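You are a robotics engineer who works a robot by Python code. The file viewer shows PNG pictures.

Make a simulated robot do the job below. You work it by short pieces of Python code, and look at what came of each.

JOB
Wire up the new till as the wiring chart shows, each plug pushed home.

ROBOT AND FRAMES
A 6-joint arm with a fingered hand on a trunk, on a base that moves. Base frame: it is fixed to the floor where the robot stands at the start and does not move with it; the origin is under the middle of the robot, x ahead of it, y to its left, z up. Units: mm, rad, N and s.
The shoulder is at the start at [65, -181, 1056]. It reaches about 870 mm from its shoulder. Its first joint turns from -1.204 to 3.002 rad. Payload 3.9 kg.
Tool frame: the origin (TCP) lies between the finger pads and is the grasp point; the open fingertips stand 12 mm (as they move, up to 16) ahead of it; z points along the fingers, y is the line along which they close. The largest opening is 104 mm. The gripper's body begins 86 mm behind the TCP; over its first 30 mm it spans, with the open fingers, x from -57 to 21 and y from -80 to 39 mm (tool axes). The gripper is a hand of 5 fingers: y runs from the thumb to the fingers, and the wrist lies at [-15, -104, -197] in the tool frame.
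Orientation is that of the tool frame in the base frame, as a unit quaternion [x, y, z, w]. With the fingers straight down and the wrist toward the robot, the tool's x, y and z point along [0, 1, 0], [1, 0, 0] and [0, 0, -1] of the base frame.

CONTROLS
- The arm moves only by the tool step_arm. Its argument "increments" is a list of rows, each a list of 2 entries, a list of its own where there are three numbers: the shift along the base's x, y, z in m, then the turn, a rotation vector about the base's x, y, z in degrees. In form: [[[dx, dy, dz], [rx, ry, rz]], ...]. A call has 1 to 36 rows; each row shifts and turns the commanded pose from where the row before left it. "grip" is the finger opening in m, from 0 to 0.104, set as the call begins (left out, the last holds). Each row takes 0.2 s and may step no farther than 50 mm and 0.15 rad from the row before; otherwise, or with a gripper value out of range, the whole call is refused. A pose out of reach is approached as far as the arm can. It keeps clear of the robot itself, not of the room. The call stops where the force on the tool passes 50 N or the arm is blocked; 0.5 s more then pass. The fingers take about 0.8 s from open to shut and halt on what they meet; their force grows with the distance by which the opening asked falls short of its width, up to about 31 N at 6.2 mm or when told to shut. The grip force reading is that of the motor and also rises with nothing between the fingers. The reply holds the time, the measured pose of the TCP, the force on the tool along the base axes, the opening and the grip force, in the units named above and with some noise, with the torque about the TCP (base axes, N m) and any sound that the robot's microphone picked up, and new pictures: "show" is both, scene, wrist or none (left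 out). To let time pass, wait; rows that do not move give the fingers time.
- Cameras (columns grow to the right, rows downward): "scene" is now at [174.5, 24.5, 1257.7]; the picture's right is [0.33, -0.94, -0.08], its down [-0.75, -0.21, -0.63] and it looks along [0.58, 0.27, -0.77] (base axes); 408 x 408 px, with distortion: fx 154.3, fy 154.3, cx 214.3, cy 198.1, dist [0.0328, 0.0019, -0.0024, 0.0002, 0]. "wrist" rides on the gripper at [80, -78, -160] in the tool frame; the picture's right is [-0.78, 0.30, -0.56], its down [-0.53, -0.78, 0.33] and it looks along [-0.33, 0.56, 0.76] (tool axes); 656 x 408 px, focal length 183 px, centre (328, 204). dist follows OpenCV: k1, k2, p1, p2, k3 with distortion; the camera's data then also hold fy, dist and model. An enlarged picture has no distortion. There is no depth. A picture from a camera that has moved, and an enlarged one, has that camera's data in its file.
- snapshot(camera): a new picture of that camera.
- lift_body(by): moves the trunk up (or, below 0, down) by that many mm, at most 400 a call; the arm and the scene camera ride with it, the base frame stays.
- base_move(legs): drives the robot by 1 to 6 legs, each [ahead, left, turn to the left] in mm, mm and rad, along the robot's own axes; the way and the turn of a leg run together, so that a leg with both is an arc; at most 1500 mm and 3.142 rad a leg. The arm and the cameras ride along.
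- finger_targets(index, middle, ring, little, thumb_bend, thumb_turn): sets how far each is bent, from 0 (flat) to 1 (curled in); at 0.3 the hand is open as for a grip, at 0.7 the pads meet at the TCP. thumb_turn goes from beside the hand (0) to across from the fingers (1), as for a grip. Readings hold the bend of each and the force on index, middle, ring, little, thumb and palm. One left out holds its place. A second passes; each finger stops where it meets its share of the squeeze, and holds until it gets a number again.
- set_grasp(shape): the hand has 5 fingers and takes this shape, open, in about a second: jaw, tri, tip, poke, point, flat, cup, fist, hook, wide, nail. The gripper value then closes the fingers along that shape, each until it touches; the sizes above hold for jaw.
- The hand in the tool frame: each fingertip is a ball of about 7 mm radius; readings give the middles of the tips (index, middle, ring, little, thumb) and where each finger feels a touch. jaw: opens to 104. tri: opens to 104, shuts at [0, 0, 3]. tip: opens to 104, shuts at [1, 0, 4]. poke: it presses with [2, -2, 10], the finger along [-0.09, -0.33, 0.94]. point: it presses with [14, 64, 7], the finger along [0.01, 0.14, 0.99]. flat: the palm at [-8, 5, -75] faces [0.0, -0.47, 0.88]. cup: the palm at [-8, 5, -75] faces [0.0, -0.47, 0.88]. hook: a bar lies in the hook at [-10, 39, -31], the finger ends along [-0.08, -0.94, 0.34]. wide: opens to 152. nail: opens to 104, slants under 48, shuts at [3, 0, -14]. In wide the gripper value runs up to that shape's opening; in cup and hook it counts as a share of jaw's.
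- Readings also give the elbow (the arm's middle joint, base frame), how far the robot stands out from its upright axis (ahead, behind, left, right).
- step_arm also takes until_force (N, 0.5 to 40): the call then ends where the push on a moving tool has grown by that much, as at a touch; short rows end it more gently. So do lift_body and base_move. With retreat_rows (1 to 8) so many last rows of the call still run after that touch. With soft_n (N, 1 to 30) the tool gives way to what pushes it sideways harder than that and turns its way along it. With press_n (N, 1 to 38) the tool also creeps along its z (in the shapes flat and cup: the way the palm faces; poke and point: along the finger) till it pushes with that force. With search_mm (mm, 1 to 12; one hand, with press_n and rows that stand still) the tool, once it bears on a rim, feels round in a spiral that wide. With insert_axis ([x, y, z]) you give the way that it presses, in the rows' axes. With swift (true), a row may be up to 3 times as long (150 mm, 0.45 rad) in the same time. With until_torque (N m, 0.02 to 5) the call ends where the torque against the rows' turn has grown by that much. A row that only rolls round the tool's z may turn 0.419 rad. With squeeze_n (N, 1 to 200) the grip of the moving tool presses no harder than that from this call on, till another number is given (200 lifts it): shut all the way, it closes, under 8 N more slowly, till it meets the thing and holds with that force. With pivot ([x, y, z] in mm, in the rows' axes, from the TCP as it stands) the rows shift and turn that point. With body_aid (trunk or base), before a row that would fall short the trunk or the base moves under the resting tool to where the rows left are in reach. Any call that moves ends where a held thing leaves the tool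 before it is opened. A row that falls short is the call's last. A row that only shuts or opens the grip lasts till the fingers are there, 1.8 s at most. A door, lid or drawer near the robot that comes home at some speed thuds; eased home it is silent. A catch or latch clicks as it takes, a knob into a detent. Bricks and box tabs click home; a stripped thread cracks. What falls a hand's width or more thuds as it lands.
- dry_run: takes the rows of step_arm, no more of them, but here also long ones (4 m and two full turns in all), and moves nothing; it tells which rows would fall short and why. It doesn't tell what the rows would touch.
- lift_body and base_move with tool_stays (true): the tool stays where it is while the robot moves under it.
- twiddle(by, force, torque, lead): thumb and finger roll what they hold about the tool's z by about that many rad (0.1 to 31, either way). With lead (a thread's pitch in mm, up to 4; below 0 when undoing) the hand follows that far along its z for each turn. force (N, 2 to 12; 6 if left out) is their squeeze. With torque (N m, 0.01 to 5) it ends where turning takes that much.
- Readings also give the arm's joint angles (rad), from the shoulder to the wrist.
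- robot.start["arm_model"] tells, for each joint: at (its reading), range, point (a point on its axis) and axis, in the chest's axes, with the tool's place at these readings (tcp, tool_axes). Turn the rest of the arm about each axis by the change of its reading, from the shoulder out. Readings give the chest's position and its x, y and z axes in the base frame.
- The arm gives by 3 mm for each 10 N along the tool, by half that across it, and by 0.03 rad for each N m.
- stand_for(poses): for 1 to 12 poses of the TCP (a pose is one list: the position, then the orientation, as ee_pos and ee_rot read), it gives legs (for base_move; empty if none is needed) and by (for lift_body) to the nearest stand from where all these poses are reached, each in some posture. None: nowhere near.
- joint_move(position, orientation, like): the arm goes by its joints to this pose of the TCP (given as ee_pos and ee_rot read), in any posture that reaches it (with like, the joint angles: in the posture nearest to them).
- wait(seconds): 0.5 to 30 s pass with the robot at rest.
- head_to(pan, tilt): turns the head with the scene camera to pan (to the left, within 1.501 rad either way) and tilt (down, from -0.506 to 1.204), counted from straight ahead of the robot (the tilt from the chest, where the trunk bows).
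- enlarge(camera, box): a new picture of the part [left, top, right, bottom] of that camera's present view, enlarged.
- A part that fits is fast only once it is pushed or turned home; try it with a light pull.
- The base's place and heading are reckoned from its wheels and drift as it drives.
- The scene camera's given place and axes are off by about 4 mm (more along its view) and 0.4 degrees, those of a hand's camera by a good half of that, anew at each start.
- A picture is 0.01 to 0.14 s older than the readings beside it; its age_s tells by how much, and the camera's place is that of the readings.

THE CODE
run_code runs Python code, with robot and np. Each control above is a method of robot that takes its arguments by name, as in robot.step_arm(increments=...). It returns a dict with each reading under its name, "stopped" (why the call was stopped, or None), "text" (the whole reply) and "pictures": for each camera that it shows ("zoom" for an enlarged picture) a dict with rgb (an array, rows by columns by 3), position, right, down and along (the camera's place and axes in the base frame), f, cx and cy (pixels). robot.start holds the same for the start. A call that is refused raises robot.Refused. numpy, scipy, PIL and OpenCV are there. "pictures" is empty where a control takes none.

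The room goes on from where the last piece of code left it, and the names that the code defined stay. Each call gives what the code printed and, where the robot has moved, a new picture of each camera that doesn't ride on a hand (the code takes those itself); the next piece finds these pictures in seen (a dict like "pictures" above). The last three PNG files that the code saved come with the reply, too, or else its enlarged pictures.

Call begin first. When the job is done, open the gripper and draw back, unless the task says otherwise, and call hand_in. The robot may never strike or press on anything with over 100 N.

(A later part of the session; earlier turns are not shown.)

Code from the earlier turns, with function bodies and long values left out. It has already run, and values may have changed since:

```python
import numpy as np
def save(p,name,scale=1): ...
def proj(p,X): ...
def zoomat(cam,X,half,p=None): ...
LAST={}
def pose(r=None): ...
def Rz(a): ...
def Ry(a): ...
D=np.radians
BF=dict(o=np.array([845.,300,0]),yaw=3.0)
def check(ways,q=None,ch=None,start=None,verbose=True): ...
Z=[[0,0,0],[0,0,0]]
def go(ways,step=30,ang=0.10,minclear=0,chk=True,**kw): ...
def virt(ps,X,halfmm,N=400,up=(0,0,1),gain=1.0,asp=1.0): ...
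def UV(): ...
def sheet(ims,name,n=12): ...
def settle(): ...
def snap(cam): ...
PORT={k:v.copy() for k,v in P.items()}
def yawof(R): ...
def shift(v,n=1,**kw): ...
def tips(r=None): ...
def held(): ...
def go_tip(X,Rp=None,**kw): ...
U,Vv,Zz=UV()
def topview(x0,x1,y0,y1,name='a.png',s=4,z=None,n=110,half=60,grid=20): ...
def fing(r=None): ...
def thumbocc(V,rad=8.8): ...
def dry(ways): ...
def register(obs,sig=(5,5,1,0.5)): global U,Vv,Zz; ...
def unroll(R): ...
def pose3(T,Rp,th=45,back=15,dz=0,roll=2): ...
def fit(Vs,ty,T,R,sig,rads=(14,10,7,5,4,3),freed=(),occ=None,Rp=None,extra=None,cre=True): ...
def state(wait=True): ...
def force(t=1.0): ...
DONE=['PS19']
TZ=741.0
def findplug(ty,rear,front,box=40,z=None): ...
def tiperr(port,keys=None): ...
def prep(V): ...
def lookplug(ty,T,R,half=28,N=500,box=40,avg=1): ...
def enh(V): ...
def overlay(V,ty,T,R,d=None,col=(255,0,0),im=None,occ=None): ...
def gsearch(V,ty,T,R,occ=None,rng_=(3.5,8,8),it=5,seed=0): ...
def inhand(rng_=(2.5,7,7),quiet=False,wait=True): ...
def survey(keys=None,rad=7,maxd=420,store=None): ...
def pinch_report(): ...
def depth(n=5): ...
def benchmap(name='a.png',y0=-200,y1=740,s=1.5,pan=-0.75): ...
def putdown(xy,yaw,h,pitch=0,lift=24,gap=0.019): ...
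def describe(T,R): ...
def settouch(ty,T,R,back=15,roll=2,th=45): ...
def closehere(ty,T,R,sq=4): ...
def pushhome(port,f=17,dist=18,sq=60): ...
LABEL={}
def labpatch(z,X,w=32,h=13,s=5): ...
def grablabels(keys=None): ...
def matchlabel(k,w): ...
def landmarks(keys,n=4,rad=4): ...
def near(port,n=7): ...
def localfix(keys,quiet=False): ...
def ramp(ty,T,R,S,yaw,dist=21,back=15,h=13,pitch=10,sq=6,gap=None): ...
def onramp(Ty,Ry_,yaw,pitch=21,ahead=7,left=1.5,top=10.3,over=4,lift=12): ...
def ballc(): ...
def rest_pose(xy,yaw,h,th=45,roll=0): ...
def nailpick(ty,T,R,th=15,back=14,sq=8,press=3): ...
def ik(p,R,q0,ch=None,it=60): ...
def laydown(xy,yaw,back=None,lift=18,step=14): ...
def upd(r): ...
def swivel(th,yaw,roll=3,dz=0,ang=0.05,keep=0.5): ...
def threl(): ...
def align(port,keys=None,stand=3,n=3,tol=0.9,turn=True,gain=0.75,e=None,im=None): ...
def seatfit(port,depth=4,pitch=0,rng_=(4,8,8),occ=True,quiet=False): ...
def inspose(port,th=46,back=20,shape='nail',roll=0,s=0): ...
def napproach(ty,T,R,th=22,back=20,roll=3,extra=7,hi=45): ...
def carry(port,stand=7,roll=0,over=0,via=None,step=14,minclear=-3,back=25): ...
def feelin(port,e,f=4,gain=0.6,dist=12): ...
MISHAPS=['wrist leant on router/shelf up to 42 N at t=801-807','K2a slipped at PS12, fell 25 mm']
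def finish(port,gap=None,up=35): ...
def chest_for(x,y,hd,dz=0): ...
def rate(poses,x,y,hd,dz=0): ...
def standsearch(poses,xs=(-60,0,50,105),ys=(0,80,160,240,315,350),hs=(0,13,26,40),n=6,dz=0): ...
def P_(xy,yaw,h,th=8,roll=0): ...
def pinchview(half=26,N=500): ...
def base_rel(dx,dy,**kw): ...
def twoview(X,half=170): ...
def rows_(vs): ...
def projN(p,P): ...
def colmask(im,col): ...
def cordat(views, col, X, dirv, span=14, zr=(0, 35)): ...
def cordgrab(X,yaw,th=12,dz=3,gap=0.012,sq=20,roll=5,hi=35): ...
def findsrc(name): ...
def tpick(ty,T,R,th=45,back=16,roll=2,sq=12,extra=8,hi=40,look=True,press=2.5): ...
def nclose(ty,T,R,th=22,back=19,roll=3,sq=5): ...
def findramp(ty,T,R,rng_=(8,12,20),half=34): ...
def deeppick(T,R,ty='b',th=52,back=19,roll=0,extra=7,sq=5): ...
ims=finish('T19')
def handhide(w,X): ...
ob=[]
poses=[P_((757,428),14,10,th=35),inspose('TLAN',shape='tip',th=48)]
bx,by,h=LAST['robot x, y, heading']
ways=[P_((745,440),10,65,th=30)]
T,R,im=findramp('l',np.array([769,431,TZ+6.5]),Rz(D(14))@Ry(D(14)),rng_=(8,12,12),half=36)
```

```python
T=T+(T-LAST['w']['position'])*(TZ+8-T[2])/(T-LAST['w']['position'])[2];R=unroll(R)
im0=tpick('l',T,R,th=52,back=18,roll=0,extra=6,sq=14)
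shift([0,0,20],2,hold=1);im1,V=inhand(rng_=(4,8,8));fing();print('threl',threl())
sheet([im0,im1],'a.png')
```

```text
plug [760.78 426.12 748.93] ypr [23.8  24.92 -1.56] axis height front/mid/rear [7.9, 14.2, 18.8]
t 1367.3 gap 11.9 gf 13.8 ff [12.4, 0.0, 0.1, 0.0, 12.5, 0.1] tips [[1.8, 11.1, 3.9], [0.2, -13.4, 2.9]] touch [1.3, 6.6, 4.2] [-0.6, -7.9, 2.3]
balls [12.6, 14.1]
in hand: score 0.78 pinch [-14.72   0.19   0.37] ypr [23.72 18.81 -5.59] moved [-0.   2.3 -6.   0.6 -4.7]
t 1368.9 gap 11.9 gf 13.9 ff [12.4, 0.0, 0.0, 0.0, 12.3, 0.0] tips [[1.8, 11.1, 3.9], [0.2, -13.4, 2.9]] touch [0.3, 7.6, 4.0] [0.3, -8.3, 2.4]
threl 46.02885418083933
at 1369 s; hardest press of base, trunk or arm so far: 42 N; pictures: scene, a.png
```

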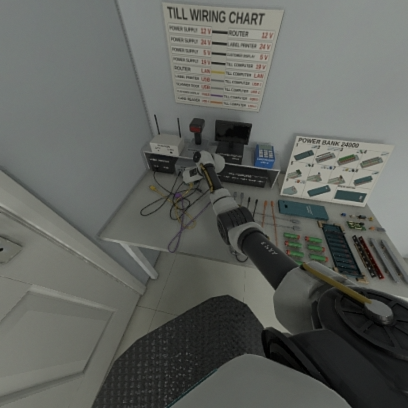

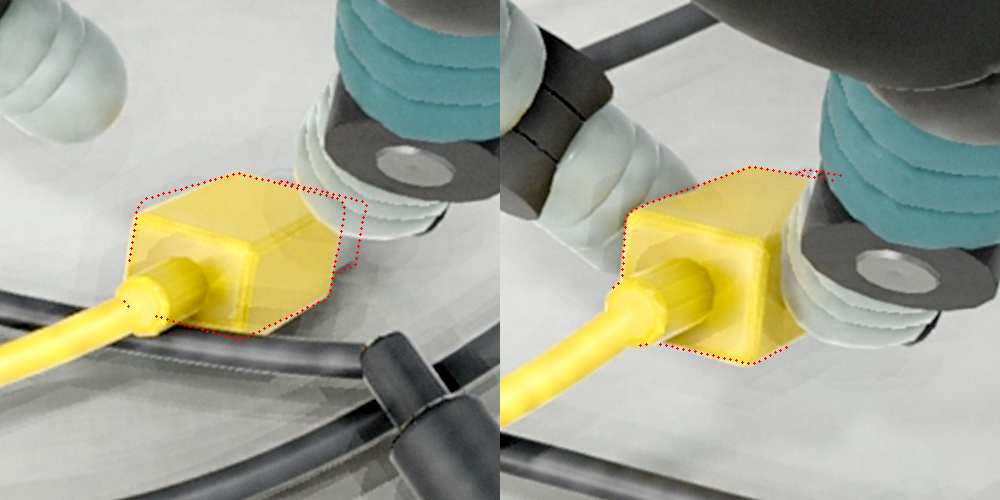

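```python
upd(robot.step_arm(increments=[Z],grip=0.0,squeeze_n=30))
KT=['TU1','TU2','T19','TLAN','DV','TV']
carry('TLAN',over=32,back=35)
im1,e=tiperr('TLAN',keys=['TU1','TU2','T19','DV','TV']);print('threl',threl(),force(0.5))
im2,e=align('TLAN',keys=['TU1','TU2','T19','DV','TV'],e=e,im=im1);fing()
sheet([im1,im2],'a.png');save(snap('wrist'),'w.png',1.5)
```

```text
t 1374.5 gap 8.6 gf 29.6 ff [27.7, 0.0, 0.0, 0.0, 27.5, 0.1] tips [[1.8, 11.1, 3.9], [0.6, -12.0, 2.1]] touch [0.6, 6.3, 4.1] [1.0, -8.9, 1.9]
in hand: score 0.87 pinch [-15.2    0.22   1.45] ypr [ 0.67 -0.22  2.78] moved [-0.8  0.7 -0.2 -3.   0.1]
  local ['TU1', 'TU2'] [-1.09 -1.01  0.55] rms 0.38
  tip error [-9.97 -0.11 -1.34]
threl 45.320655079422366 [-0.38  0.26 -0.15]
in hand: score 0.84 pinch [-15.72  -0.01   1.37] ypr [ 2.54 -0.12  0.35] moved [ 0.2 -0.1 -0.6 -1.4 -1.5]
  local ['TU1', 'TU2'] [-2.09  1.   -1.07] rms 0.36
  tip error [-1.64  0.46  0.17]
t 1377.0 gap 8.6 gf 29.9 ff [27.6, 0.0, 0.0, 0.1, 27.7, 0.0] tips [[1.8, 11.1, 3.9], [0.6, -12.0, 2.1]] touch [1.7, 8.5, 3.6] [0.9, -7.4, 1.8]
at 1377 s; hardest press of base, trunk or arm so far: 42 N; pictures: scene, a.png, w.png
```

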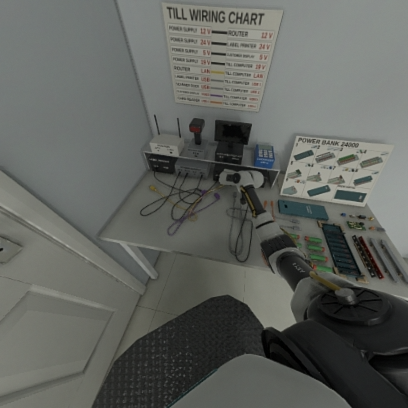

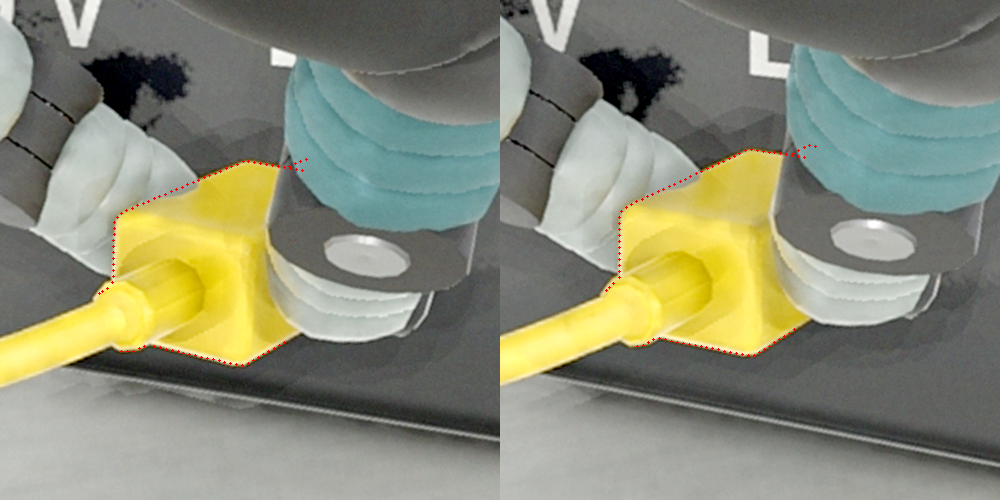

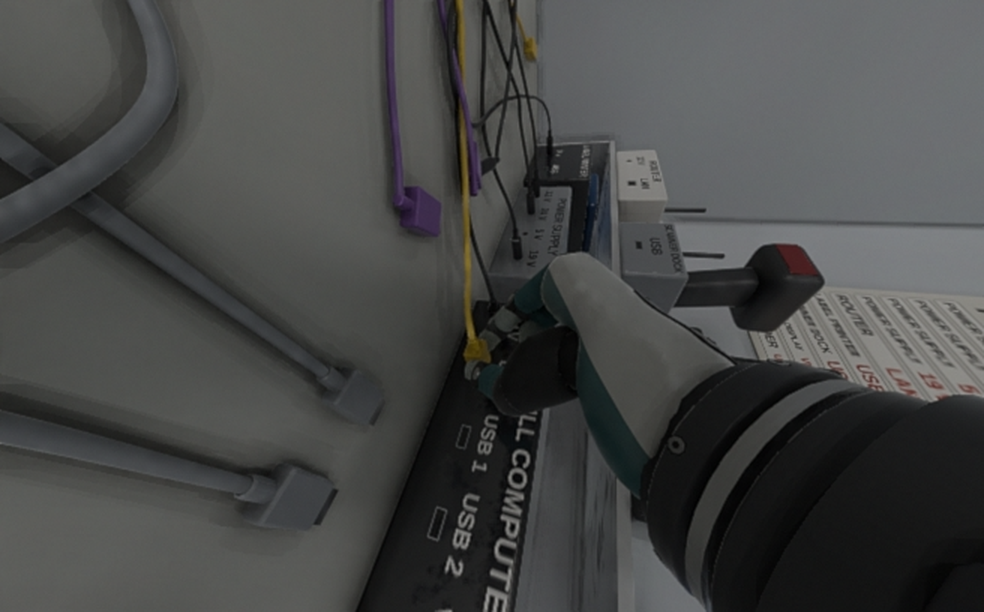

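```python
im1,e=feelin('TLAN',e,f=4,gain=0.6);fing()
sheet([im1],'a.png')
```

```text
>> 1380.0 stopped in row 6: the force on the tool changed by as much as was asked; the commanded pos {}
  moved [ 1.66 -1.69  1.38] -> depth by hand 0.0 force [-2.5 -0.1 -0.1] base [0.   0.99 0.19]
in hand: score 0.82 pinch [-15.65  -0.21   1.29] ypr [ 3.27 -0.6  -0.2 ] moved [ 0.1  0.  -0.8 -0.5 -3.9]
  local ['TU1', 'TU2', 'PS19*', 'PS5'] [-1.25 -0.44  0.94] rms 0.86
  tip error [ 1.63 -0.46  0.23]
t 1381.1 gap 8.6 gf 30.4 ff [28.7, 0.0, 0.0, 0.1, 27.4, 0.0] tips [[1.8, 11.1, 3.9], [0.6, -12.0, 2.1]] touch [0.8, 7.5, 3.8] [0.6, -7.2, 2.3]
at 1381 s; hardest press of base, trunk or arm so far: 42 N; pictures: scene, a.png
```

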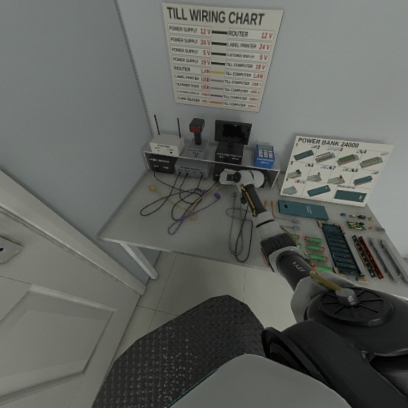

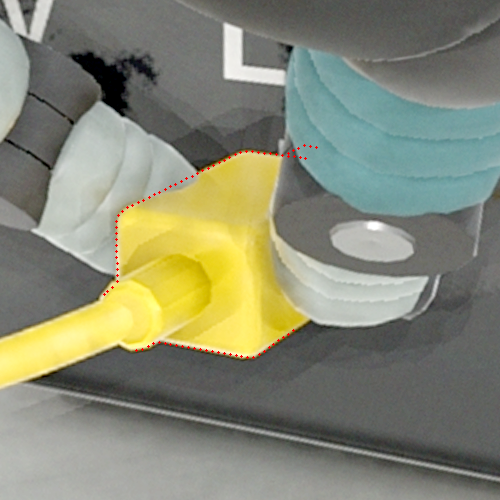

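```python
def probe(port,f=8,dist=10,keys=None):
    state(False);p0=pose()[0]
    r=shift(U*dist,int(dist*1.2),until_force=f);F=force(0.6);state(False);print('moved',(pose()[0]-p0)@Rz(D(BF['yaw'])),F)
    im,e=tiperr(port,keys);fing();return im,e
im1,e=probe('TLAN')
sheet([im1],'a.png')
```

```text
>> 1384.2 stopped in row 12: the force on the tool changed by as much as was asked; the commanded po {}
moved [ 4.85 -1.07 -0.16] [-3.6   1.29 -0.04]
in hand: score 0.75 pinch [-15.48  -0.01   1.3 ] ypr [ 1.99 -1.1  -1.22] moved [ 0.1  0.3  0.6  3.  -1.6]
  local ['TU1', 'TU2', 'PS19*', 'PS5'] [-0.52 -1.3   0.28] rms 0.47
  tip error [ 5.59 -1.51  0.89]
t 1385.3 gap 8.6 gf 30.0 ff [28.9, 0.0, 0.1, 0.0, 27.6, 0.1] tips [[1.8, 11.1, 3.9], [0.6, -12.0, 2.1]] touch [1.5, 8.3, 4.0] [1.2, -6.6, 1.9]
at 1385 s; hardest press of base, trunk or arm so far: 42 N; pictures: scene, a.png
```

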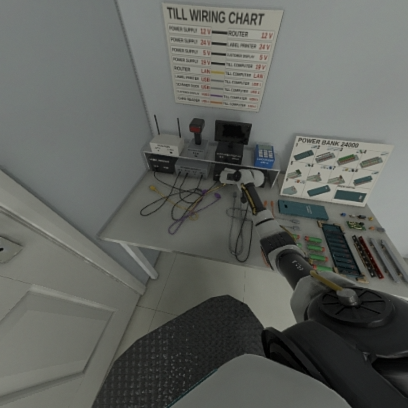

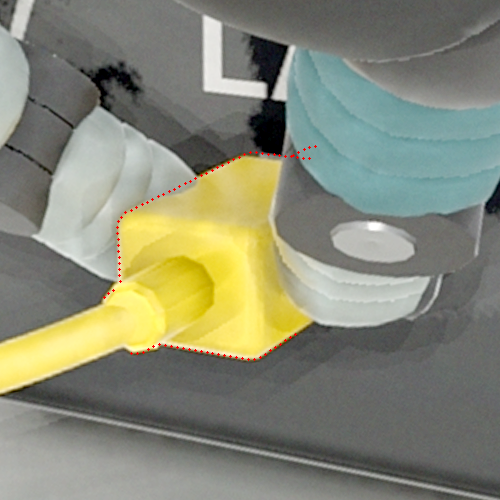

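```python
shift(Vv*0.6,1)
ok,im1,e=pushhome('TLAN',f=17,dist=18,sq=60);print(ok)
if ok:
    ims=finish('TLAN');sheet(ims,'a.png')
else: sheet([im1],'a.png')
```

```text
t 1386.2 gap 8.7 gf 31.0 ff [29.4, 0.0, 0.0, 0.0, 28.2, 0.0] tips [[1.8, 11.1, 3.9], [0.6, -12.0, 2.1]] touch [1.1, 8.6, 3.5] [1.1, -7.1, 1.3]
  >> 1389.7 stopped in row 15: the force on the tool changed by as much as was asked; the commanded po {'heard': 'snap'}
F [-8.3, -0.2, 0.6]
t 1389.7 gap 9.0 gf 30.8 ff [30.8, 0.1, 0.0, 0.0, 30.6, 0.0] tips [[1.8, 11.1, 3.9], [2.1, -11.2, 2.3]] touch [1.0, 7.7, 4.4] [1.2, -6.9, 1.9]
in hand: score 0.81 pinch [-15.18  -0.11   1.03] ypr [ 2.86 -0.44  0.9 ] moved [-0.7  0.4  0.6  1.9  0.8]
  local ['TU1', 'TU2', 'PS19*', 'PS5'] [-0.92 -0.47  0.57] rms 0.59
  tip error [10.5  -0.    0.03]
  force [-8.51  0.32  1.54]
True
unloaded [ 0.58 -1.59  1.  ]
at 1400 s; hardest press of base, trunk or arm so far: 42 N; pictures: scene, a.png
```

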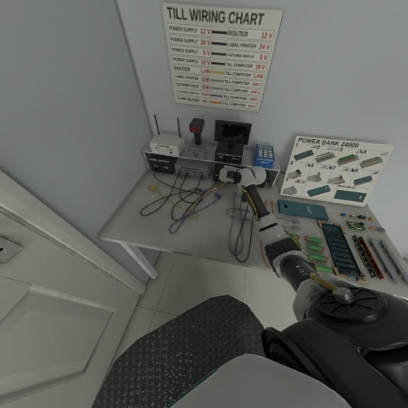

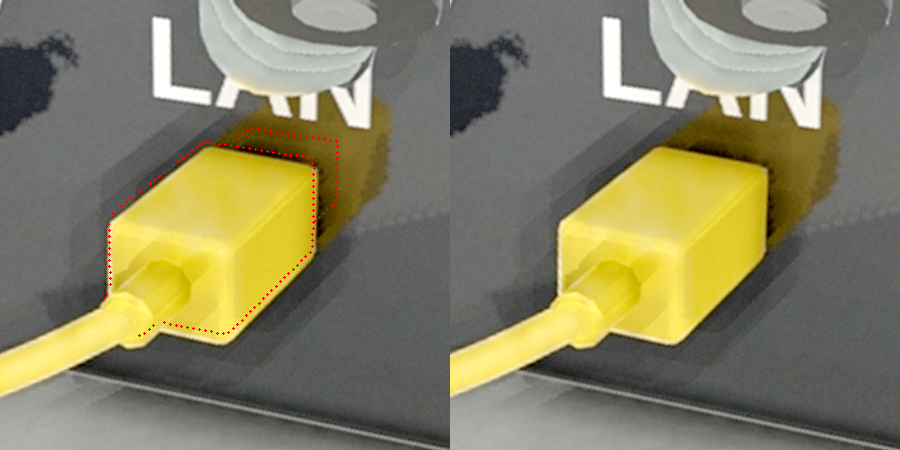

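```python
go([P_((760,185),3,70,th=38)],minclear=8);settle();state();grablabels();print(list(LABEL))
T,R,im=findplug('u',(756,179),(782,180))
T2,R2,im2=findplug('u',(756,142),(782,142.5))
sheet([im,im2],'a.png')
go([P_((740,90),3,120,th=30)],minclear=8);settle();state();grablabels();print(list(LABEL))
benchmap('b.png',y0=-60,y1=740,s=1.7,pan=-0.45)
```

```text
too few
['PUSB', 'PS12', 'PS24', 'PS5', 'P24', 'R12', 'RLAN', 'PS19', 'T19', 'TLAN', 'TU1', 'DV']
plug [782.44 179.35 744.54] yaw 4.1 [ 0.64 -1.34 -0.01  0.    0.02  0.03]
plug [783.82 140.89 745.32] yaw 0.3 [ 2.   -1.37  0.13 -0.   -0.01 -0.01]
too few
['PUSB', 'PS12', 'PS24', 'PS5', 'P24', 'R12', 'RLAN', 'PS19', 'T19', 'TLAN', 'TU1', 'DV']
at 1407 s; hardest press of base, trunk or arm so far: 42 N; pictures: scene, a.png, b.png
```

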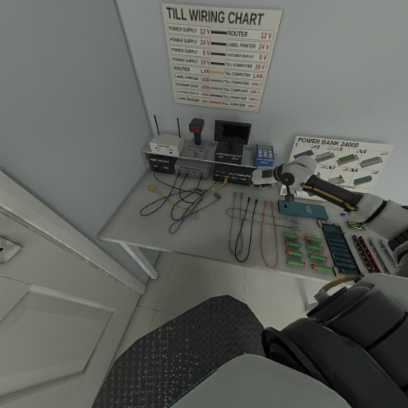

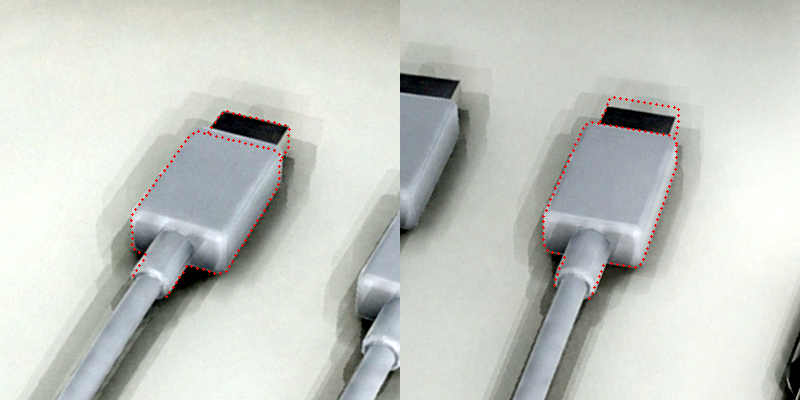

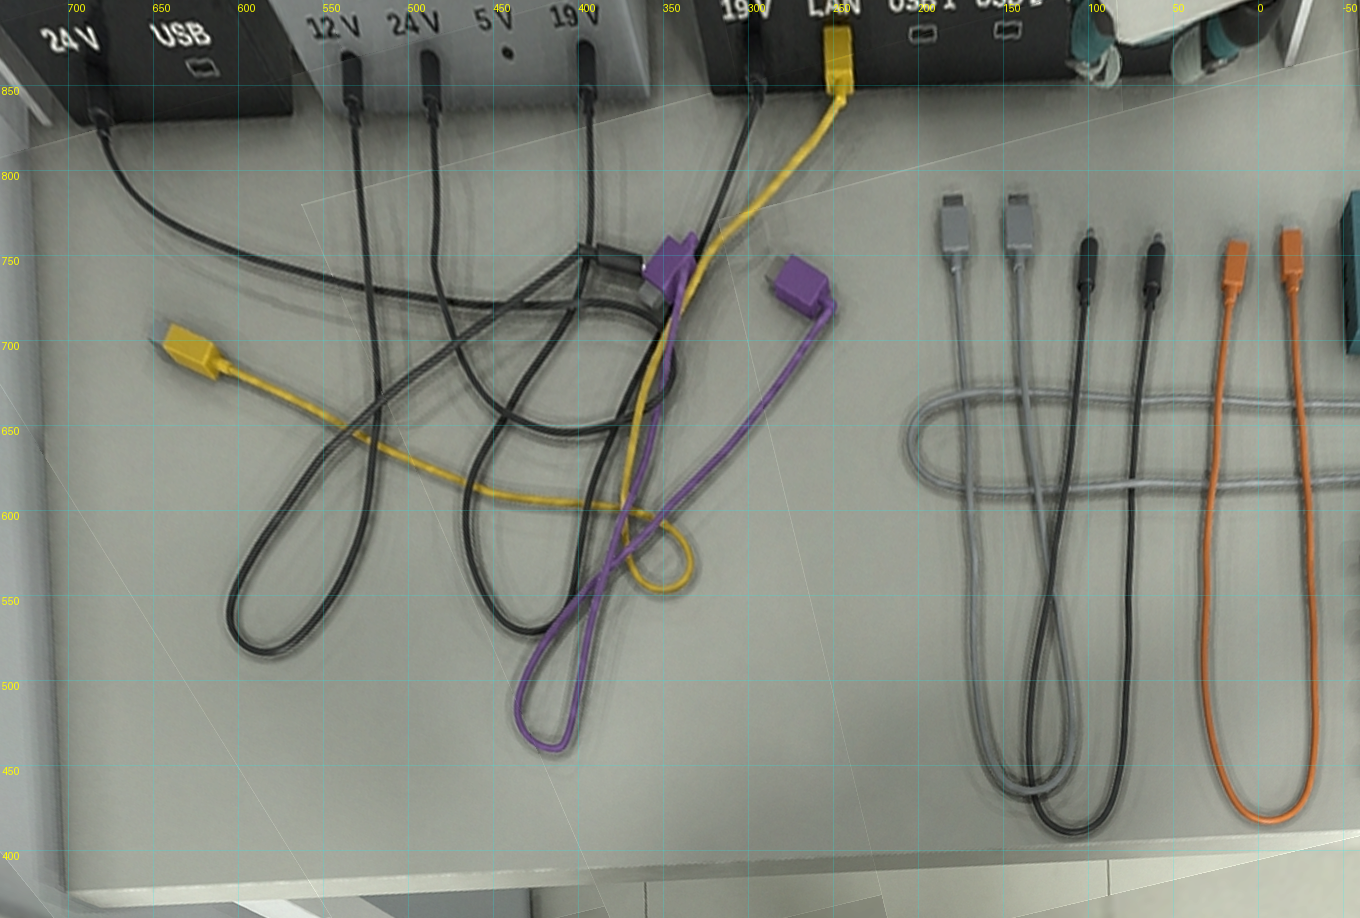

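```python
T[2]=TZ+4;R=Rz(D(yawof(R)))
im0=tpick('u',T,R,th=47,back=16,roll=2,extra=7,sq=6,press=5)
im1,V=inhand(rng_=(3,6,6))
shift([0,0,5],2,hold=1);upd(robot.step_arm(increments=[Z],grip=0.0,squeeze_n=20));depth(2)
im2,V=inhand(rng_=(3,6,6));upd(robot.wait(seconds=4));fing()
im3,V=inhand(rng_=(3,6,6))
sheet([im0,im1,im3],'a.png')
```

```text
plug [781.66 179.34 745.32] ypr [4.44 0.51 0.89] axis height front/mid/rear [4.3, 4.5, 4.6]
t 1414.0 gap 11.5 gf 5.5 ff [9.3, 0.1, 0.0, 0.0, 6.2, 0.0] tips [[0.2, 13.2, 4.3], [-1.5, -13.5, 2.3]] touch [2.3, 11.4, 7.9] [-0.8, -7.8, 2.6]
balls [6.9, 8.6]
in hand: score 0.69 pinch [-16.42   0.14   2.91] ypr [ 3.11 -0.84 -0.72] moved [ 0.2 -0.2 -0.8 -0.3 -1.3]
touch [[-0.4, 7.9, 4.1], [-1.1, -8.1, 3.2]] depth [-1.28  0.06] mean -0.61 gf 9.1
in hand: score 0.66 pinch [-16.98   0.11   1.86] ypr [ 3.78 -1.62 -0.98] moved [ 0.4 -0.3 -0.5  1.5  0.6]
t 1421.7 gap 10.0 gf 9.1 ff [9.1, 0.1, 0.1, 0.0, 9.1, 0.0] tips [[0.9, 12.4, 4.4], [-0.7, -13.2, 2.7]] touch [0.2, 7.3, 4.1] [-0.2, -7.2, 2.9]
in hand: score 0.61 pinch [-17.01   0.08   1.87] ypr [ 3.7  -1.69 -1.2 ] moved [ 0.  -0.1  0.5  0.9  0.6]
at 1422 s; hardest press of base, trunk or arm so far: 42 N; pictures: scene, a.png
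```

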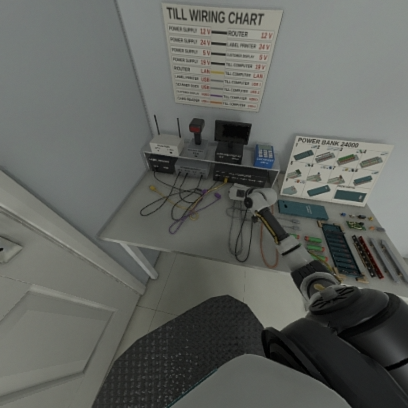

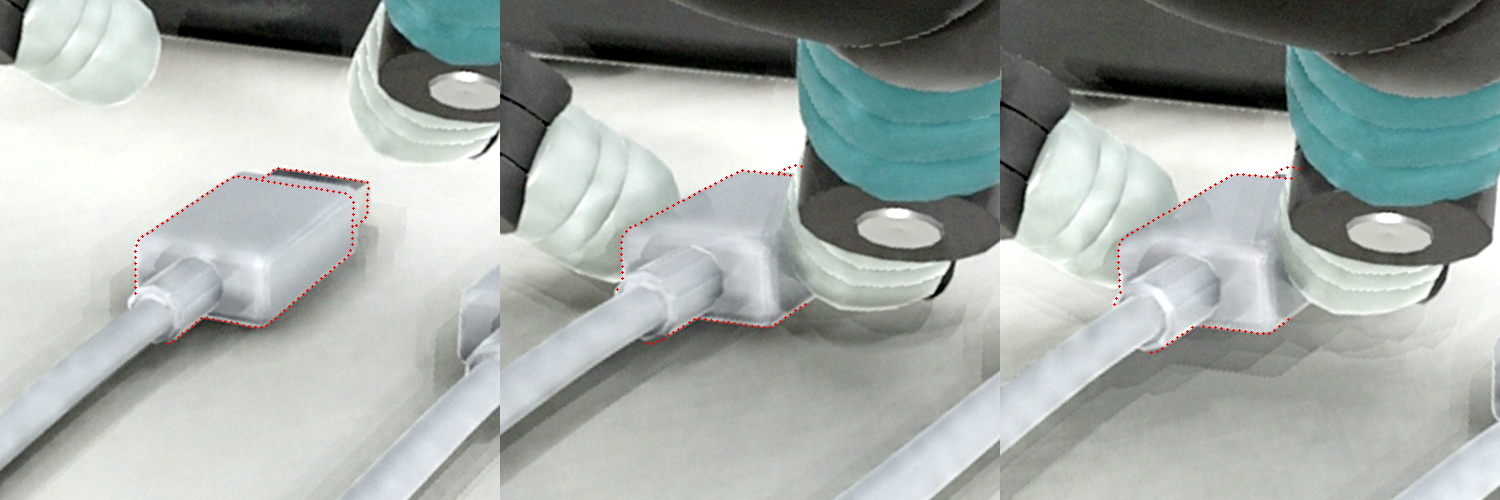

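```python
shift([0,0,16],2)
def approach_port(port,keys,sq=34,**kw):
    carry(port,**kw);upd(robot.step_arm(increments=[Z]*2,grip=0.0,squeeze_n=sq))
    im1,e=tiperr(port,keys);print('threl',threl())
    im2,e=align(port,keys=keys,e=e,im=im1);fing();return im2,e
KS=['TU2','TV','TLAN','T19','DV','TC','PS19']
im2,e=approach_port('TU1',KS)
sheet([im2],'a.png');save(snap('wrist'),'w.png',1.5)
```

```text
t 1425.0 gap 10.0 gf 8.6 ff [9.2, 0.0, 0.0, 0.1, 9.1, 0.1] tips [[0.9, 12.4, 4.4], [-0.7, -13.2, 2.7]] touch [-0.2, 8.1, 3.9] [-0.9, -8.3, 2.7]
in hand: score 0.77 pinch [-17.43  -0.01   2.59] ypr [ 8.89 -0.34 -3.09] moved [ 1.4  0.6 -0.3  6.1 -2.7]
  local ['TU2', 'TV', 'PS19*'] [-0.02 -0.38 -0.24] rms 0.30
  tip error [-8.92  2.64 -1.35]
threl 44.79123260421277
in hand: score 0.68 pinch [-16.63  -0.23   2.29] ypr [-0.78  0.08  6.77] moved [-0.7  0.2 -0.1 -2.9  5. ]
in hand: score 0.71 pinch [-16.34  -0.11   2.16] ypr [-0.8   0.12  6.7 ] moved [ 0.1 -0.1  0.   0.5 -0.6]
  local ['TU2', 'TV', 'T19*', 'PS19*'] [-1.54 -0.74 -0.75] rms 0.35
  tip error [-3.55 -0.59 -0.56]
in hand: score 0.69 pinch [-16.26   0.09   1.89] ypr [ 3.57 -0.26 -1.72] moved [ 0.2 -0.3 -0.4 -0.  -2. ]
in hand: score 0.69 pinch [-16.31   0.06   1.91] ypr [ 3.52 -0.29 -1.81] moved [-0.  -0.   0.  -0.3 -1.1]
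  local ['TU2', 'TV', 'PS19*'] [-0.99 -0.28 -0.78] rms 0.61
  tip error [-2.58  0.16 -0.11]
t 1430.2 gap 10.1 gf 13.7 ff [14.3, 0.0, 0.0, 0.0, 14.2, 0.1] tips [[0.8, 11.2, 4.0], [-0.8, -13.9, 3.1]] touch [0.9, 6.9, 3.8] [-1.5, -8.8, 3.3]
at 1430 s; hardest press of base, trunk or arm so far: 42 N; pictures: scene, a.png, w.png
```

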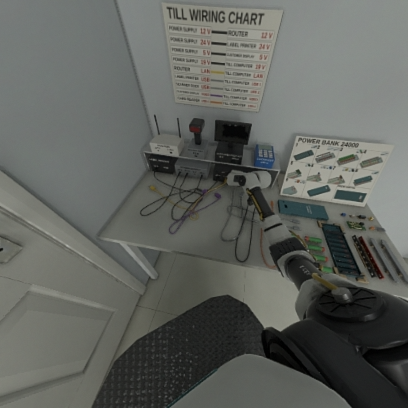

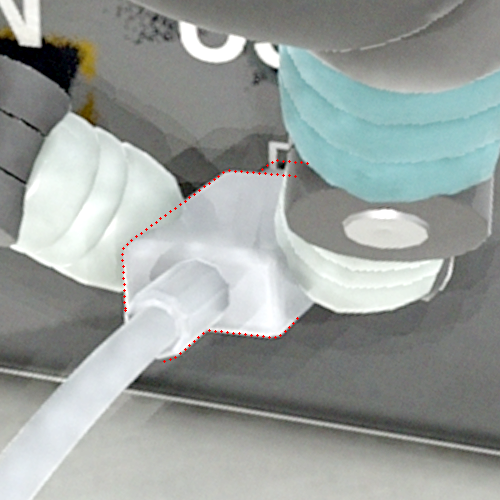

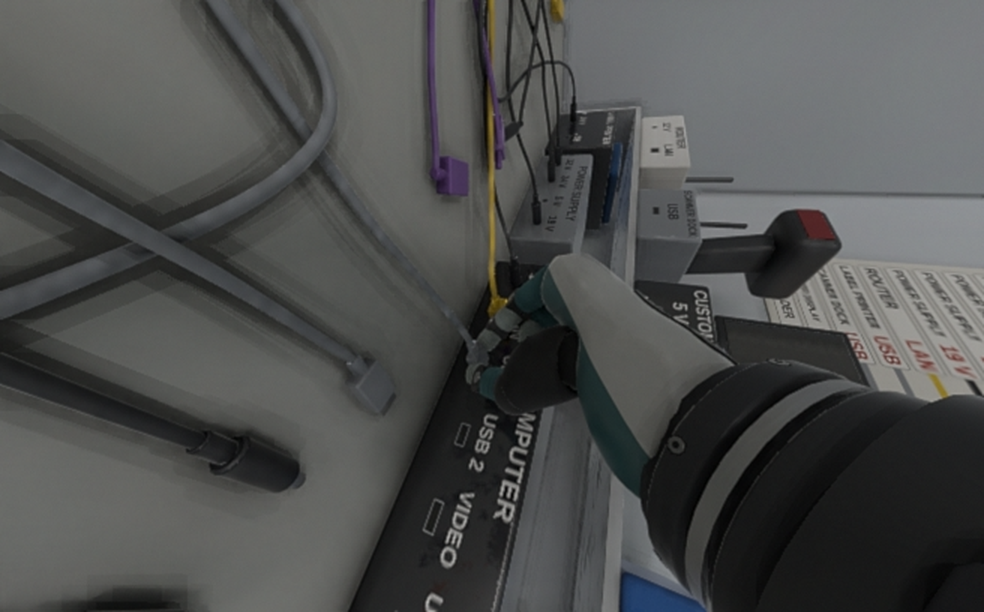

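```python
im1,e=feelin('TU1',e,f=4,gain=0.6);fing()
im2,e2=probe('TU1',f=7,dist=9)
sheet([im1,im2],'a.png')
```

```text
>> 1433.0 stopped in row 7: the force on the tool changed by as much as was asked; the commanded pos {}
  moved [ 4.25 -1.3   2.74] -> depth by hand 1.7 force [-2.67 -0.4   0.52] base [ 0.06 -0.16 -0.41]
in hand: score 0.70 pinch [-16.43   0.29   1.76] ypr [ 1.29 -0.06 -3.23] moved [-1.3 -0.   0.7 -2.7 -0.6]
  local ['TU2', 'TV', 'PS19*'] [-0.24 -1.39  1.03] rms 0.53
  tip error [1.01 0.27 0.41]
t 1434.1 gap 8.6 gf 31.0 ff [30.3, 0.0, 0.0, 0.0, 31.2, 0.0] tips [[1.4, 12.3, 4.6], [-0.7, -12.1, 3.1]] touch [1.3, 7.8, 2.7] [-0.2, -7.3, 3.0]
  >> 1436.5 stopped in row 9: the force on the tool changed by as much as was asked; the commanded pos {}
moved [ 1.49 -0.24 -1.45] [-4.41 -0.78  0.35]
in hand: score 0.30 pinch [-26.03  -0.35   5.57] ypr [ 0.55  3.75 -0.52] moved [ 2.2 -3.3  1.3 -1.4  2.6]
in hand: score 0.35 pinch [-26.09  -0.35   4.91] ypr [-8.63  6.54 -5.06] moved [ 0.9 -0.5  3.2 -7.4 -2.3]
  local ['TU2', 'TV', 'T19*', 'PS19*'] [-0.9  -0.69  0.9 ] rms 0.43
  tip error [ 5.27 -6.22 -0.28]
t 1437.6 gap 7.4 gf 0.0 ff [0.1, 0.0, 0.0, 0.0, 0.0, 0.0] tips [[6.3, -15.1, -8.0], [-5.6, 9.9, -7.0]] touch None None
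at 1439 s; hardest press of base, trunk or arm so far: 42 N; pictures: scene, a.png
```

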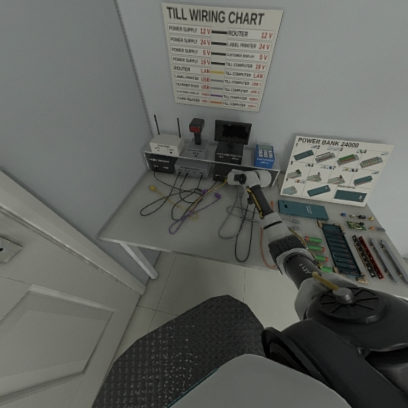

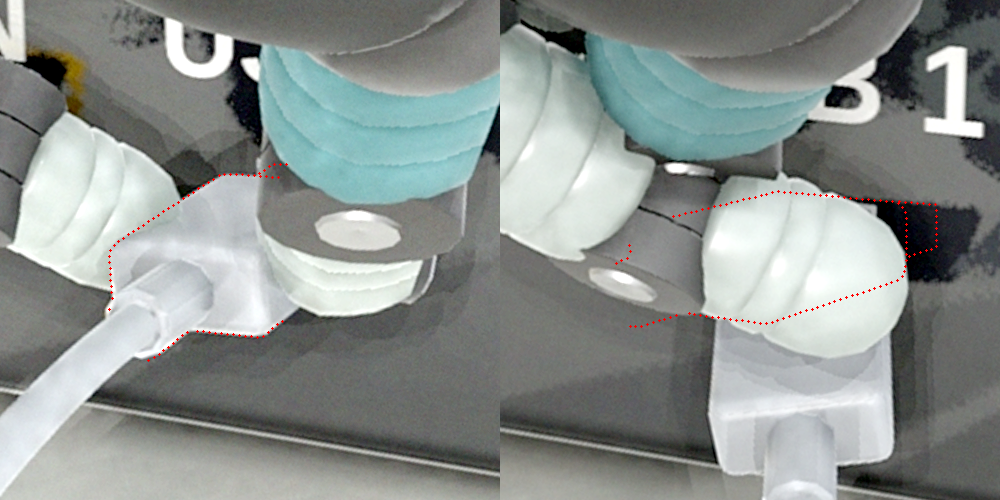

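```python
MISHAPS.append('G1a slipped at TU1 (fingers crossed at 31 N)')
state();w=snap('wrist');X=PORT['TU1']-U*15-Zz*10
sheet([enh(prep(virt(zoomat('wrist',X,60,w),X,45,600)))],'a.png');save(w,'w.png',1.5);print(force(0.6))
```

```text
[-0.38  0.23  0.29]
at 1440 s; hardest press of base, trunk or arm so far: 42 N; pictures: scene, a.png, w.png
```

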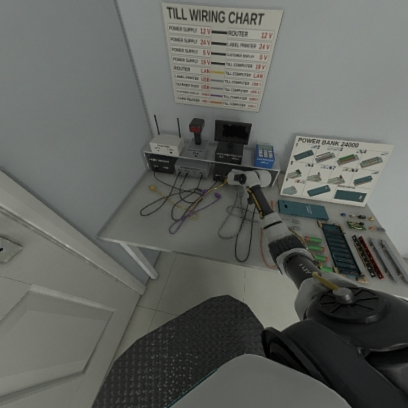

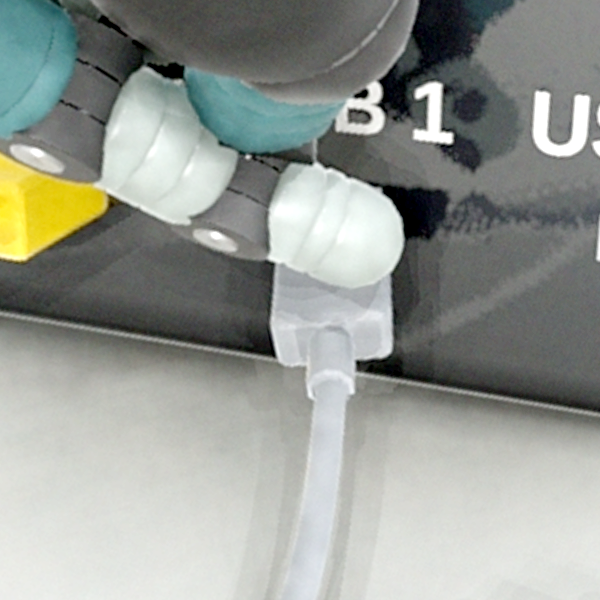

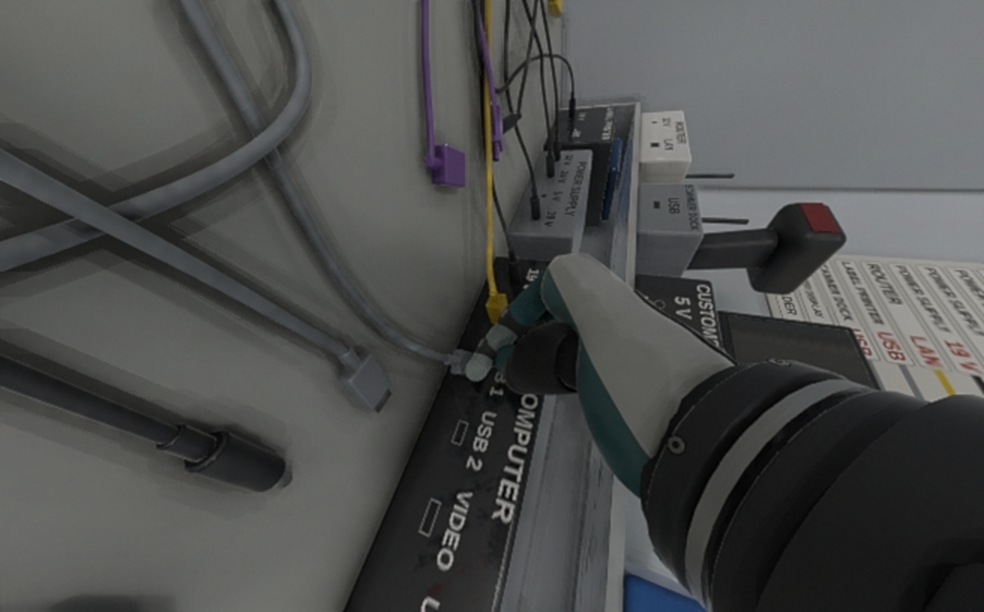

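```python
shift(Zz*16-U*6,3,hold=1);upd(robot.step_arm(increments=[Z]*4,grip=0.03));shift(Zz*8-U*8,2,hold=1);state();print(tips())
Rp=Rz(D(25))@Ry(D(-14));Tp=PORT['TU1']+U*1-Rp[:,0]*9
V=lookplug('u',Tp,Rp,half=30,box=42);V['pol']=False;oc=thumbocc(V)
T0,R0,sc,b=gsearch(V,'u',Tp,Rp,oc,(6,14,14));T0,R0,sc,b=gsearch(V,'u',T0,R0,oc,(2,6,6));print(sc);describe(T0,R0)
print((T0+R0[:,0]*9-PORT['TU1'])@Rz(D(BF['yaw'])))
sheet([overlay(V,'u',T0,R0),enh(V)],'a.png')
```

```text
[[  0.9  22.2   4.1]
 [  0.6 -22.7   2.9]]
0.8429458896273092
plug [850.32 194.59 769.76] ypr [ 23.14 -18.12  -5.34] axis height front/mid/rear [28.8, 24.1, 20.7]
[-0.27  0.57  1.65]
at 1444 s; hardest press of base, trunk or arm so far: 42 N; pictures: scene, a.png
```

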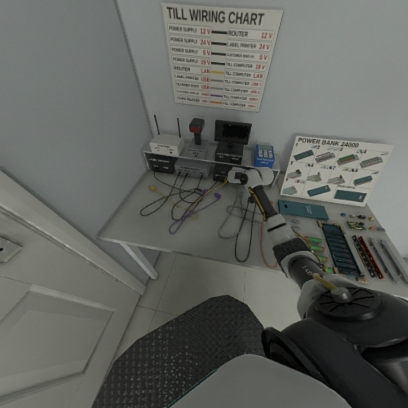

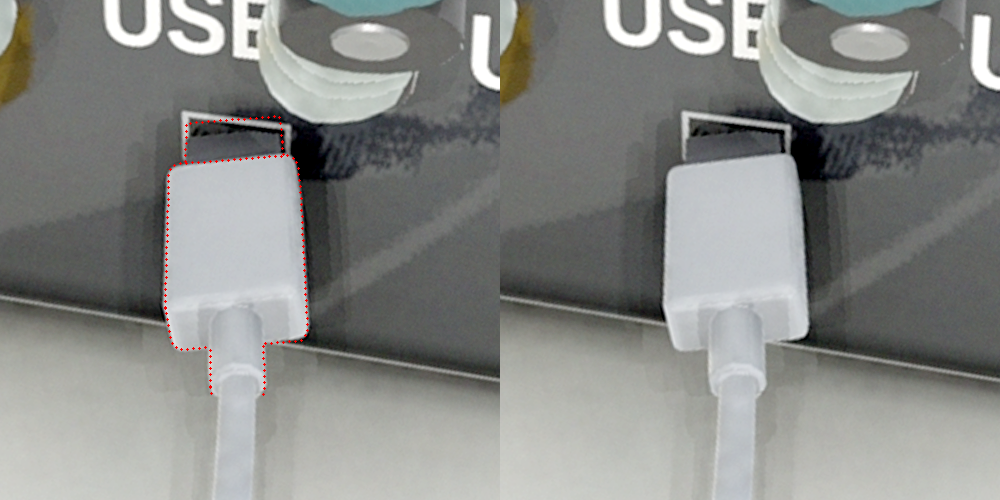

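```python
d=T0-V['position'];d/=np.linalg.norm(d);T=T0+d*3;R=T0*0+R0
pg,Rg=pose3(T,R,th=40,back=17,dz=-0.8,roll=-3)
upd(robot.step_arm(increments=[Z]*2,grip=0.025))
ways=[(pg+[-4,-2,20],Rg),(pg+[0,0,8],Rg)];print(check(ways+[(pg,Rg)]),dry(ways+[(pg,Rg)]).split('\n')[0])
go(ways,minclear=-4,step=8);settle();state()
V=lookplug('u',T,R);T1,R1,_,x=fit(V,'u',T,R,[1.5,1.5,1.5,.03,.03,.03],occ=thumbocc(V));describe(T1,R1);print(x)
p,Rm=pose();print(R1.T@(p+Rm@tips().mean(0)-T1))
sheet([overlay(V,'u',T1,R1)],'a.png')
```

```text
check: clear (11.5, 'cam', 'table') margin 0.84 q6 0.84 q [ 0.51  0.63  0.    1.21  1.37 -0.85 -2.17]
((11.5, 'cam', 'table'), np.float64(0.836893393969282), array([ 0.51,  0.63,  0.  ,  1.21,  1.37, -0.85, -2.17])) every row is in reach
plug [848.95 193.16 767.81] ypr [ 22.13 -17.34  -6.01] axis height front/mid/rear [26.8, 22.3, 19.1]
[-4.58 -0.51  0.92 -0.02  0.02 -0.02]
[-10.07   1.72   4.71]
at 1447 s; hardest press of base, trunk or arm so far: 42 N; pictures: scene, a.png
```

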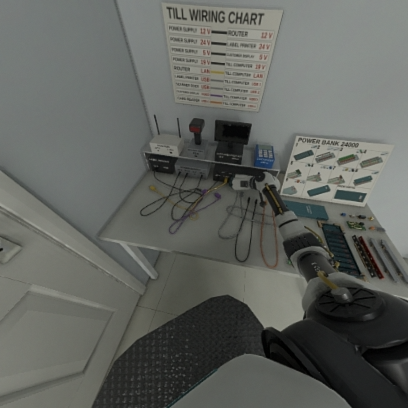

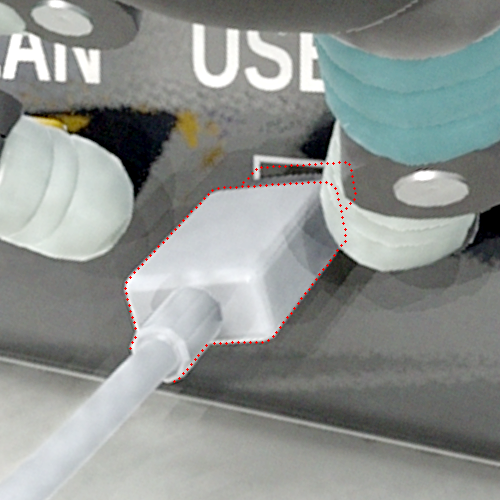

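```python
T,R=T1,R1
shift(R@np.array([-6.0,-1.5,-5.2]),4,hold=1,until_force=2);state()
V=lookplug('u',T,R);T1,R1,_,x=fit(V,'u',T,R,[1,1,1,.03,.03,.03],occ=thumbocc(V));p,Rm=pose();print(R1.T@(p+Rm@tips().mean(0)-T1));im0=overlay(V,'u',T1,R1)
closehere('u',T1,R1,sq=8);im1,V=inhand(rng_=(3,6,8));print('threl',threl(),force(0.5))
sheet([im0,im1],'a.png')
```

```text
[-13.65   0.01   0.14]
t 1451.2 gap 11.7 gf 8.0 ff [7.4, 0.0, 0.0, 0.1, 6.8, 0.0] tips [[1.5, 13.4, 3.9], [0.1, -13.0, 3.1]] touch [-0.5, 7.8, 4.3] [0.5, -7.4, 3.5]
in hand: score 0.71 pinch [-15.93   0.51   0.77] ypr [ 25.04 -16.86  -7.27] moved [ 1.7 -0.3  0.4  2.5  1. ]
threl 41.14396010934986 [-0.12  0.82  0.29]
at 1452 s; hardest press of base, trunk or arm so far: 42 N; pictures: scene, a.png
```

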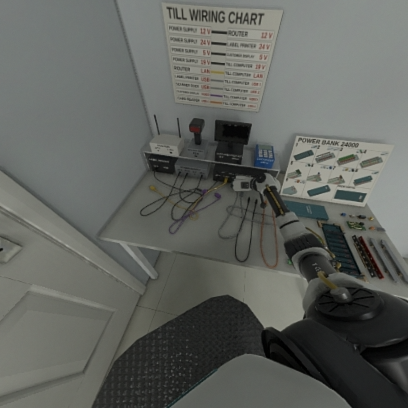

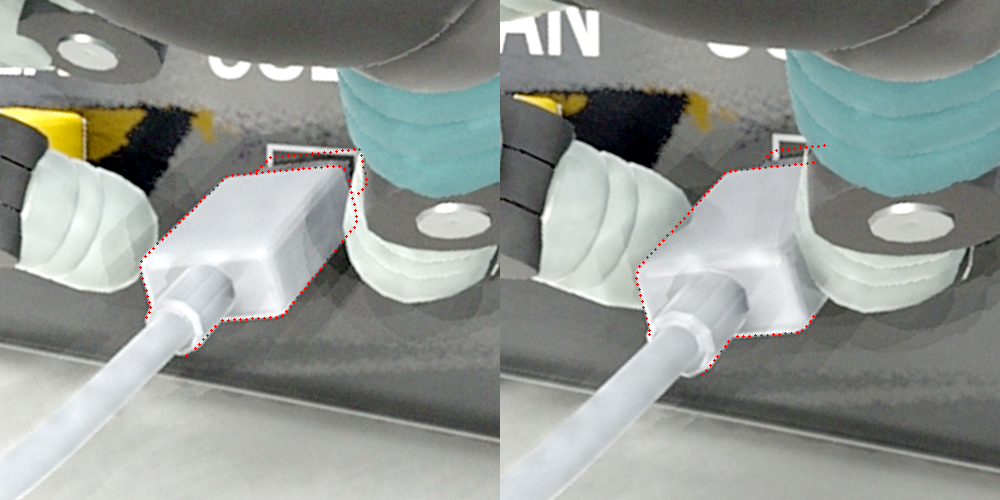

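```python
upd(robot.step_arm(increments=[Z],grip=0.0,squeeze_n=20))
shift(-held()[1][:,0]*5+Zz*1.5,3,hold=1)
go_tip(PORT['TU1']-U*7,minclear=-3,step=6,ang=0.08);settle()
im1,e=tiperr('TU1',KS);print('threl',threl())
im2,e=align('TU1',keys=KS,e=e,im=im1);fing()
sheet([im1,im2],'a.png')
```

```text
in hand: score 0.71 pinch [-15.79   0.11   1.83] ypr [-2.26 -0.26  1.82] moved [-1.7  0.9  0.2 -3.5  0.6]
  local ['TU2', 'TV', 'PS19*'] [-1.09 -0.16 -0.39] rms 0.42
  tip error [-8.27  0.84  0.17]
threl 40.75303868584233
in hand: score 0.71 pinch [-16.29   0.22   1.15] ypr [ 3.3   0.06 -0.3 ] moved [ 0.1 -0.2 -0.6 -0.2 -1.6]
  local ['TU2', 'TV', 'PS19*'] [-0.73 -1.24  0.64] rms 0.68
  tip error [-2.4   1.36 -0.29]
in hand: score 0.68 pinch [-16.47   0.17   1.24] ypr [3.24 0.06 0.24] moved [-0.1  0.   0.1 -0.6  1. ]
in hand: score 0.70 pinch [-16.64   0.06   1.3 ] ypr [3.29 0.14 0.58] moved [ 0.1 -0.1  0.6 -0.3  0.8]
  local ['TU2', 'TV', 'PS19*'] [-0.53 -0.01 -0.03] rms 0.58
  tip error [-2.18 -0.06 -0.81]
t 1460.2 gap 10.6 gf 20.0 ff [18.6, 0.0, 0.1, 0.1, 18.6, 0.0] tips [[1.8, 13.1, 4.4], [2.1, -11.8, 1.9]] touch [1.3, 9.6, 3.8] [2.9, -7.0, 2.8]
at 1460 s; hardest press of base, trunk or arm so far: 42 N; pictures: scene, a.png
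```

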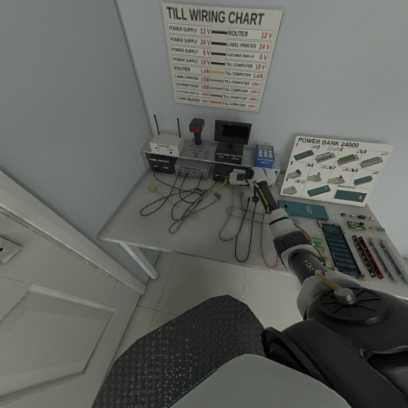

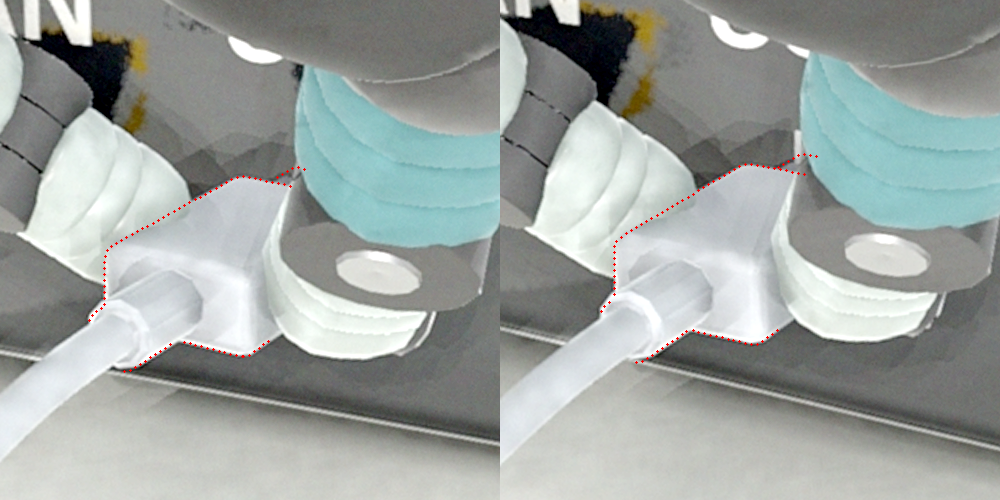

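```python
im1,e=feelin('TU1',e,f=4,gain=0.7);fing()
sheet([im1],'a.png')
```

```text
>> 1463.8 stopped in row 9: the force on the tool changed by as much as was asked; the commanded pos {}
  moved [ 2.78 -0.82 -1.08] -> depth by hand 0.6 force [-2.01 -0.39  0.01] base [-0.35 -0.23 -0.1 ]
in hand: score 0.73 pinch [-15.15  -0.38   1.73] ypr [ 5.55 -1.03 -1.3 ] moved [ 0.8 -0.6 -1.3  1.5 -2. ]
  local ['TU2', 'TV', 'PS19*'] [-1.39 -0.89  0.63] rms 0.56
  tip error [ 0.96 -0.27  0.67]
t 1464.9 gap 10.7 gf 20.1 ff [19.1, 0.0, 0.0, 0.1, 19.0, 0.1] tips [[0.5, 11.4, 3.9], [-0.8, -12.3, 1.7]] touch [-0.1, 7.5, 3.7] [-0.9, -8.6, 3.2]
at 1465 s; hardest press of base, trunk or arm so far: 42 N; pictures: scene, a.png
```

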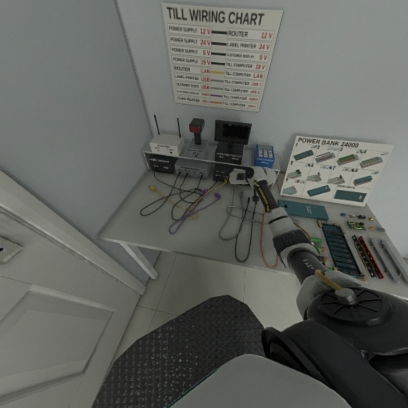

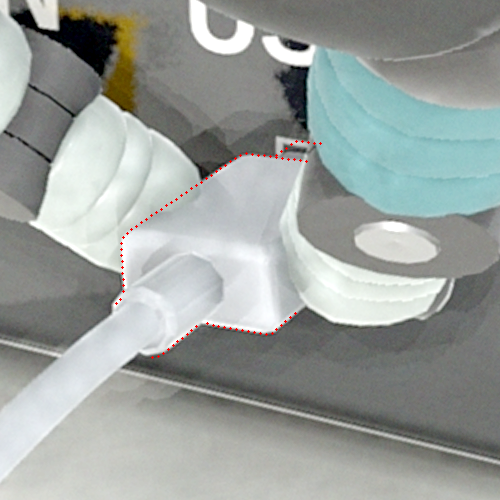

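```python
def portview(port,half=12):
    X=PORT[port]+Vv*2;return enh(prep(virt(zoomat('wrist',X,34),X,half,500)))
a=portview('TU1')
im2,e2=probe('TU1',f=7,dist=9,keys=KS)
sheet([a,im2,portview('TU1')],'a.png')
```

```text
>> 1467.4 stopped in row 10: the force on the tool changed by as much as was asked; the commanded po {}
moved [2.84 0.91 0.39] [-3.96 -0.66  0.2 ]
in hand: score 0.69 pinch [-14.57  -0.19   1.87] ypr [ 4.59  0.67 -0.47] moved [-0.4  0.1  1.4 -1.3  1.2]
in hand: score 0.72 pinch [-14.27  -0.04   1.72] ypr [ 4.64  0.67 -0.9 ] moved [-0.  -0.1  0.2  0.4 -0.5]
  local ['TU2', 'TV', 'PS19*'] [-0.95 -0.35  0.15] rms 0.67
  tip error [ 2.46 -0.63  0.86]
t 1468.5 gap 10.8 gf 19.6 ff [19.1, 0.1, 0.1, 0.0, 19.4, 0.0] tips [[0.5, 11.4, 3.9], [-0.8, -12.3, 1.7]] touch [1.5, 7.4, 4.4] [1.0, -7.8, 3.5]
at 1468 s; hardest press of base, trunk or arm so far: 42 N; pictures: scene, a.png
```

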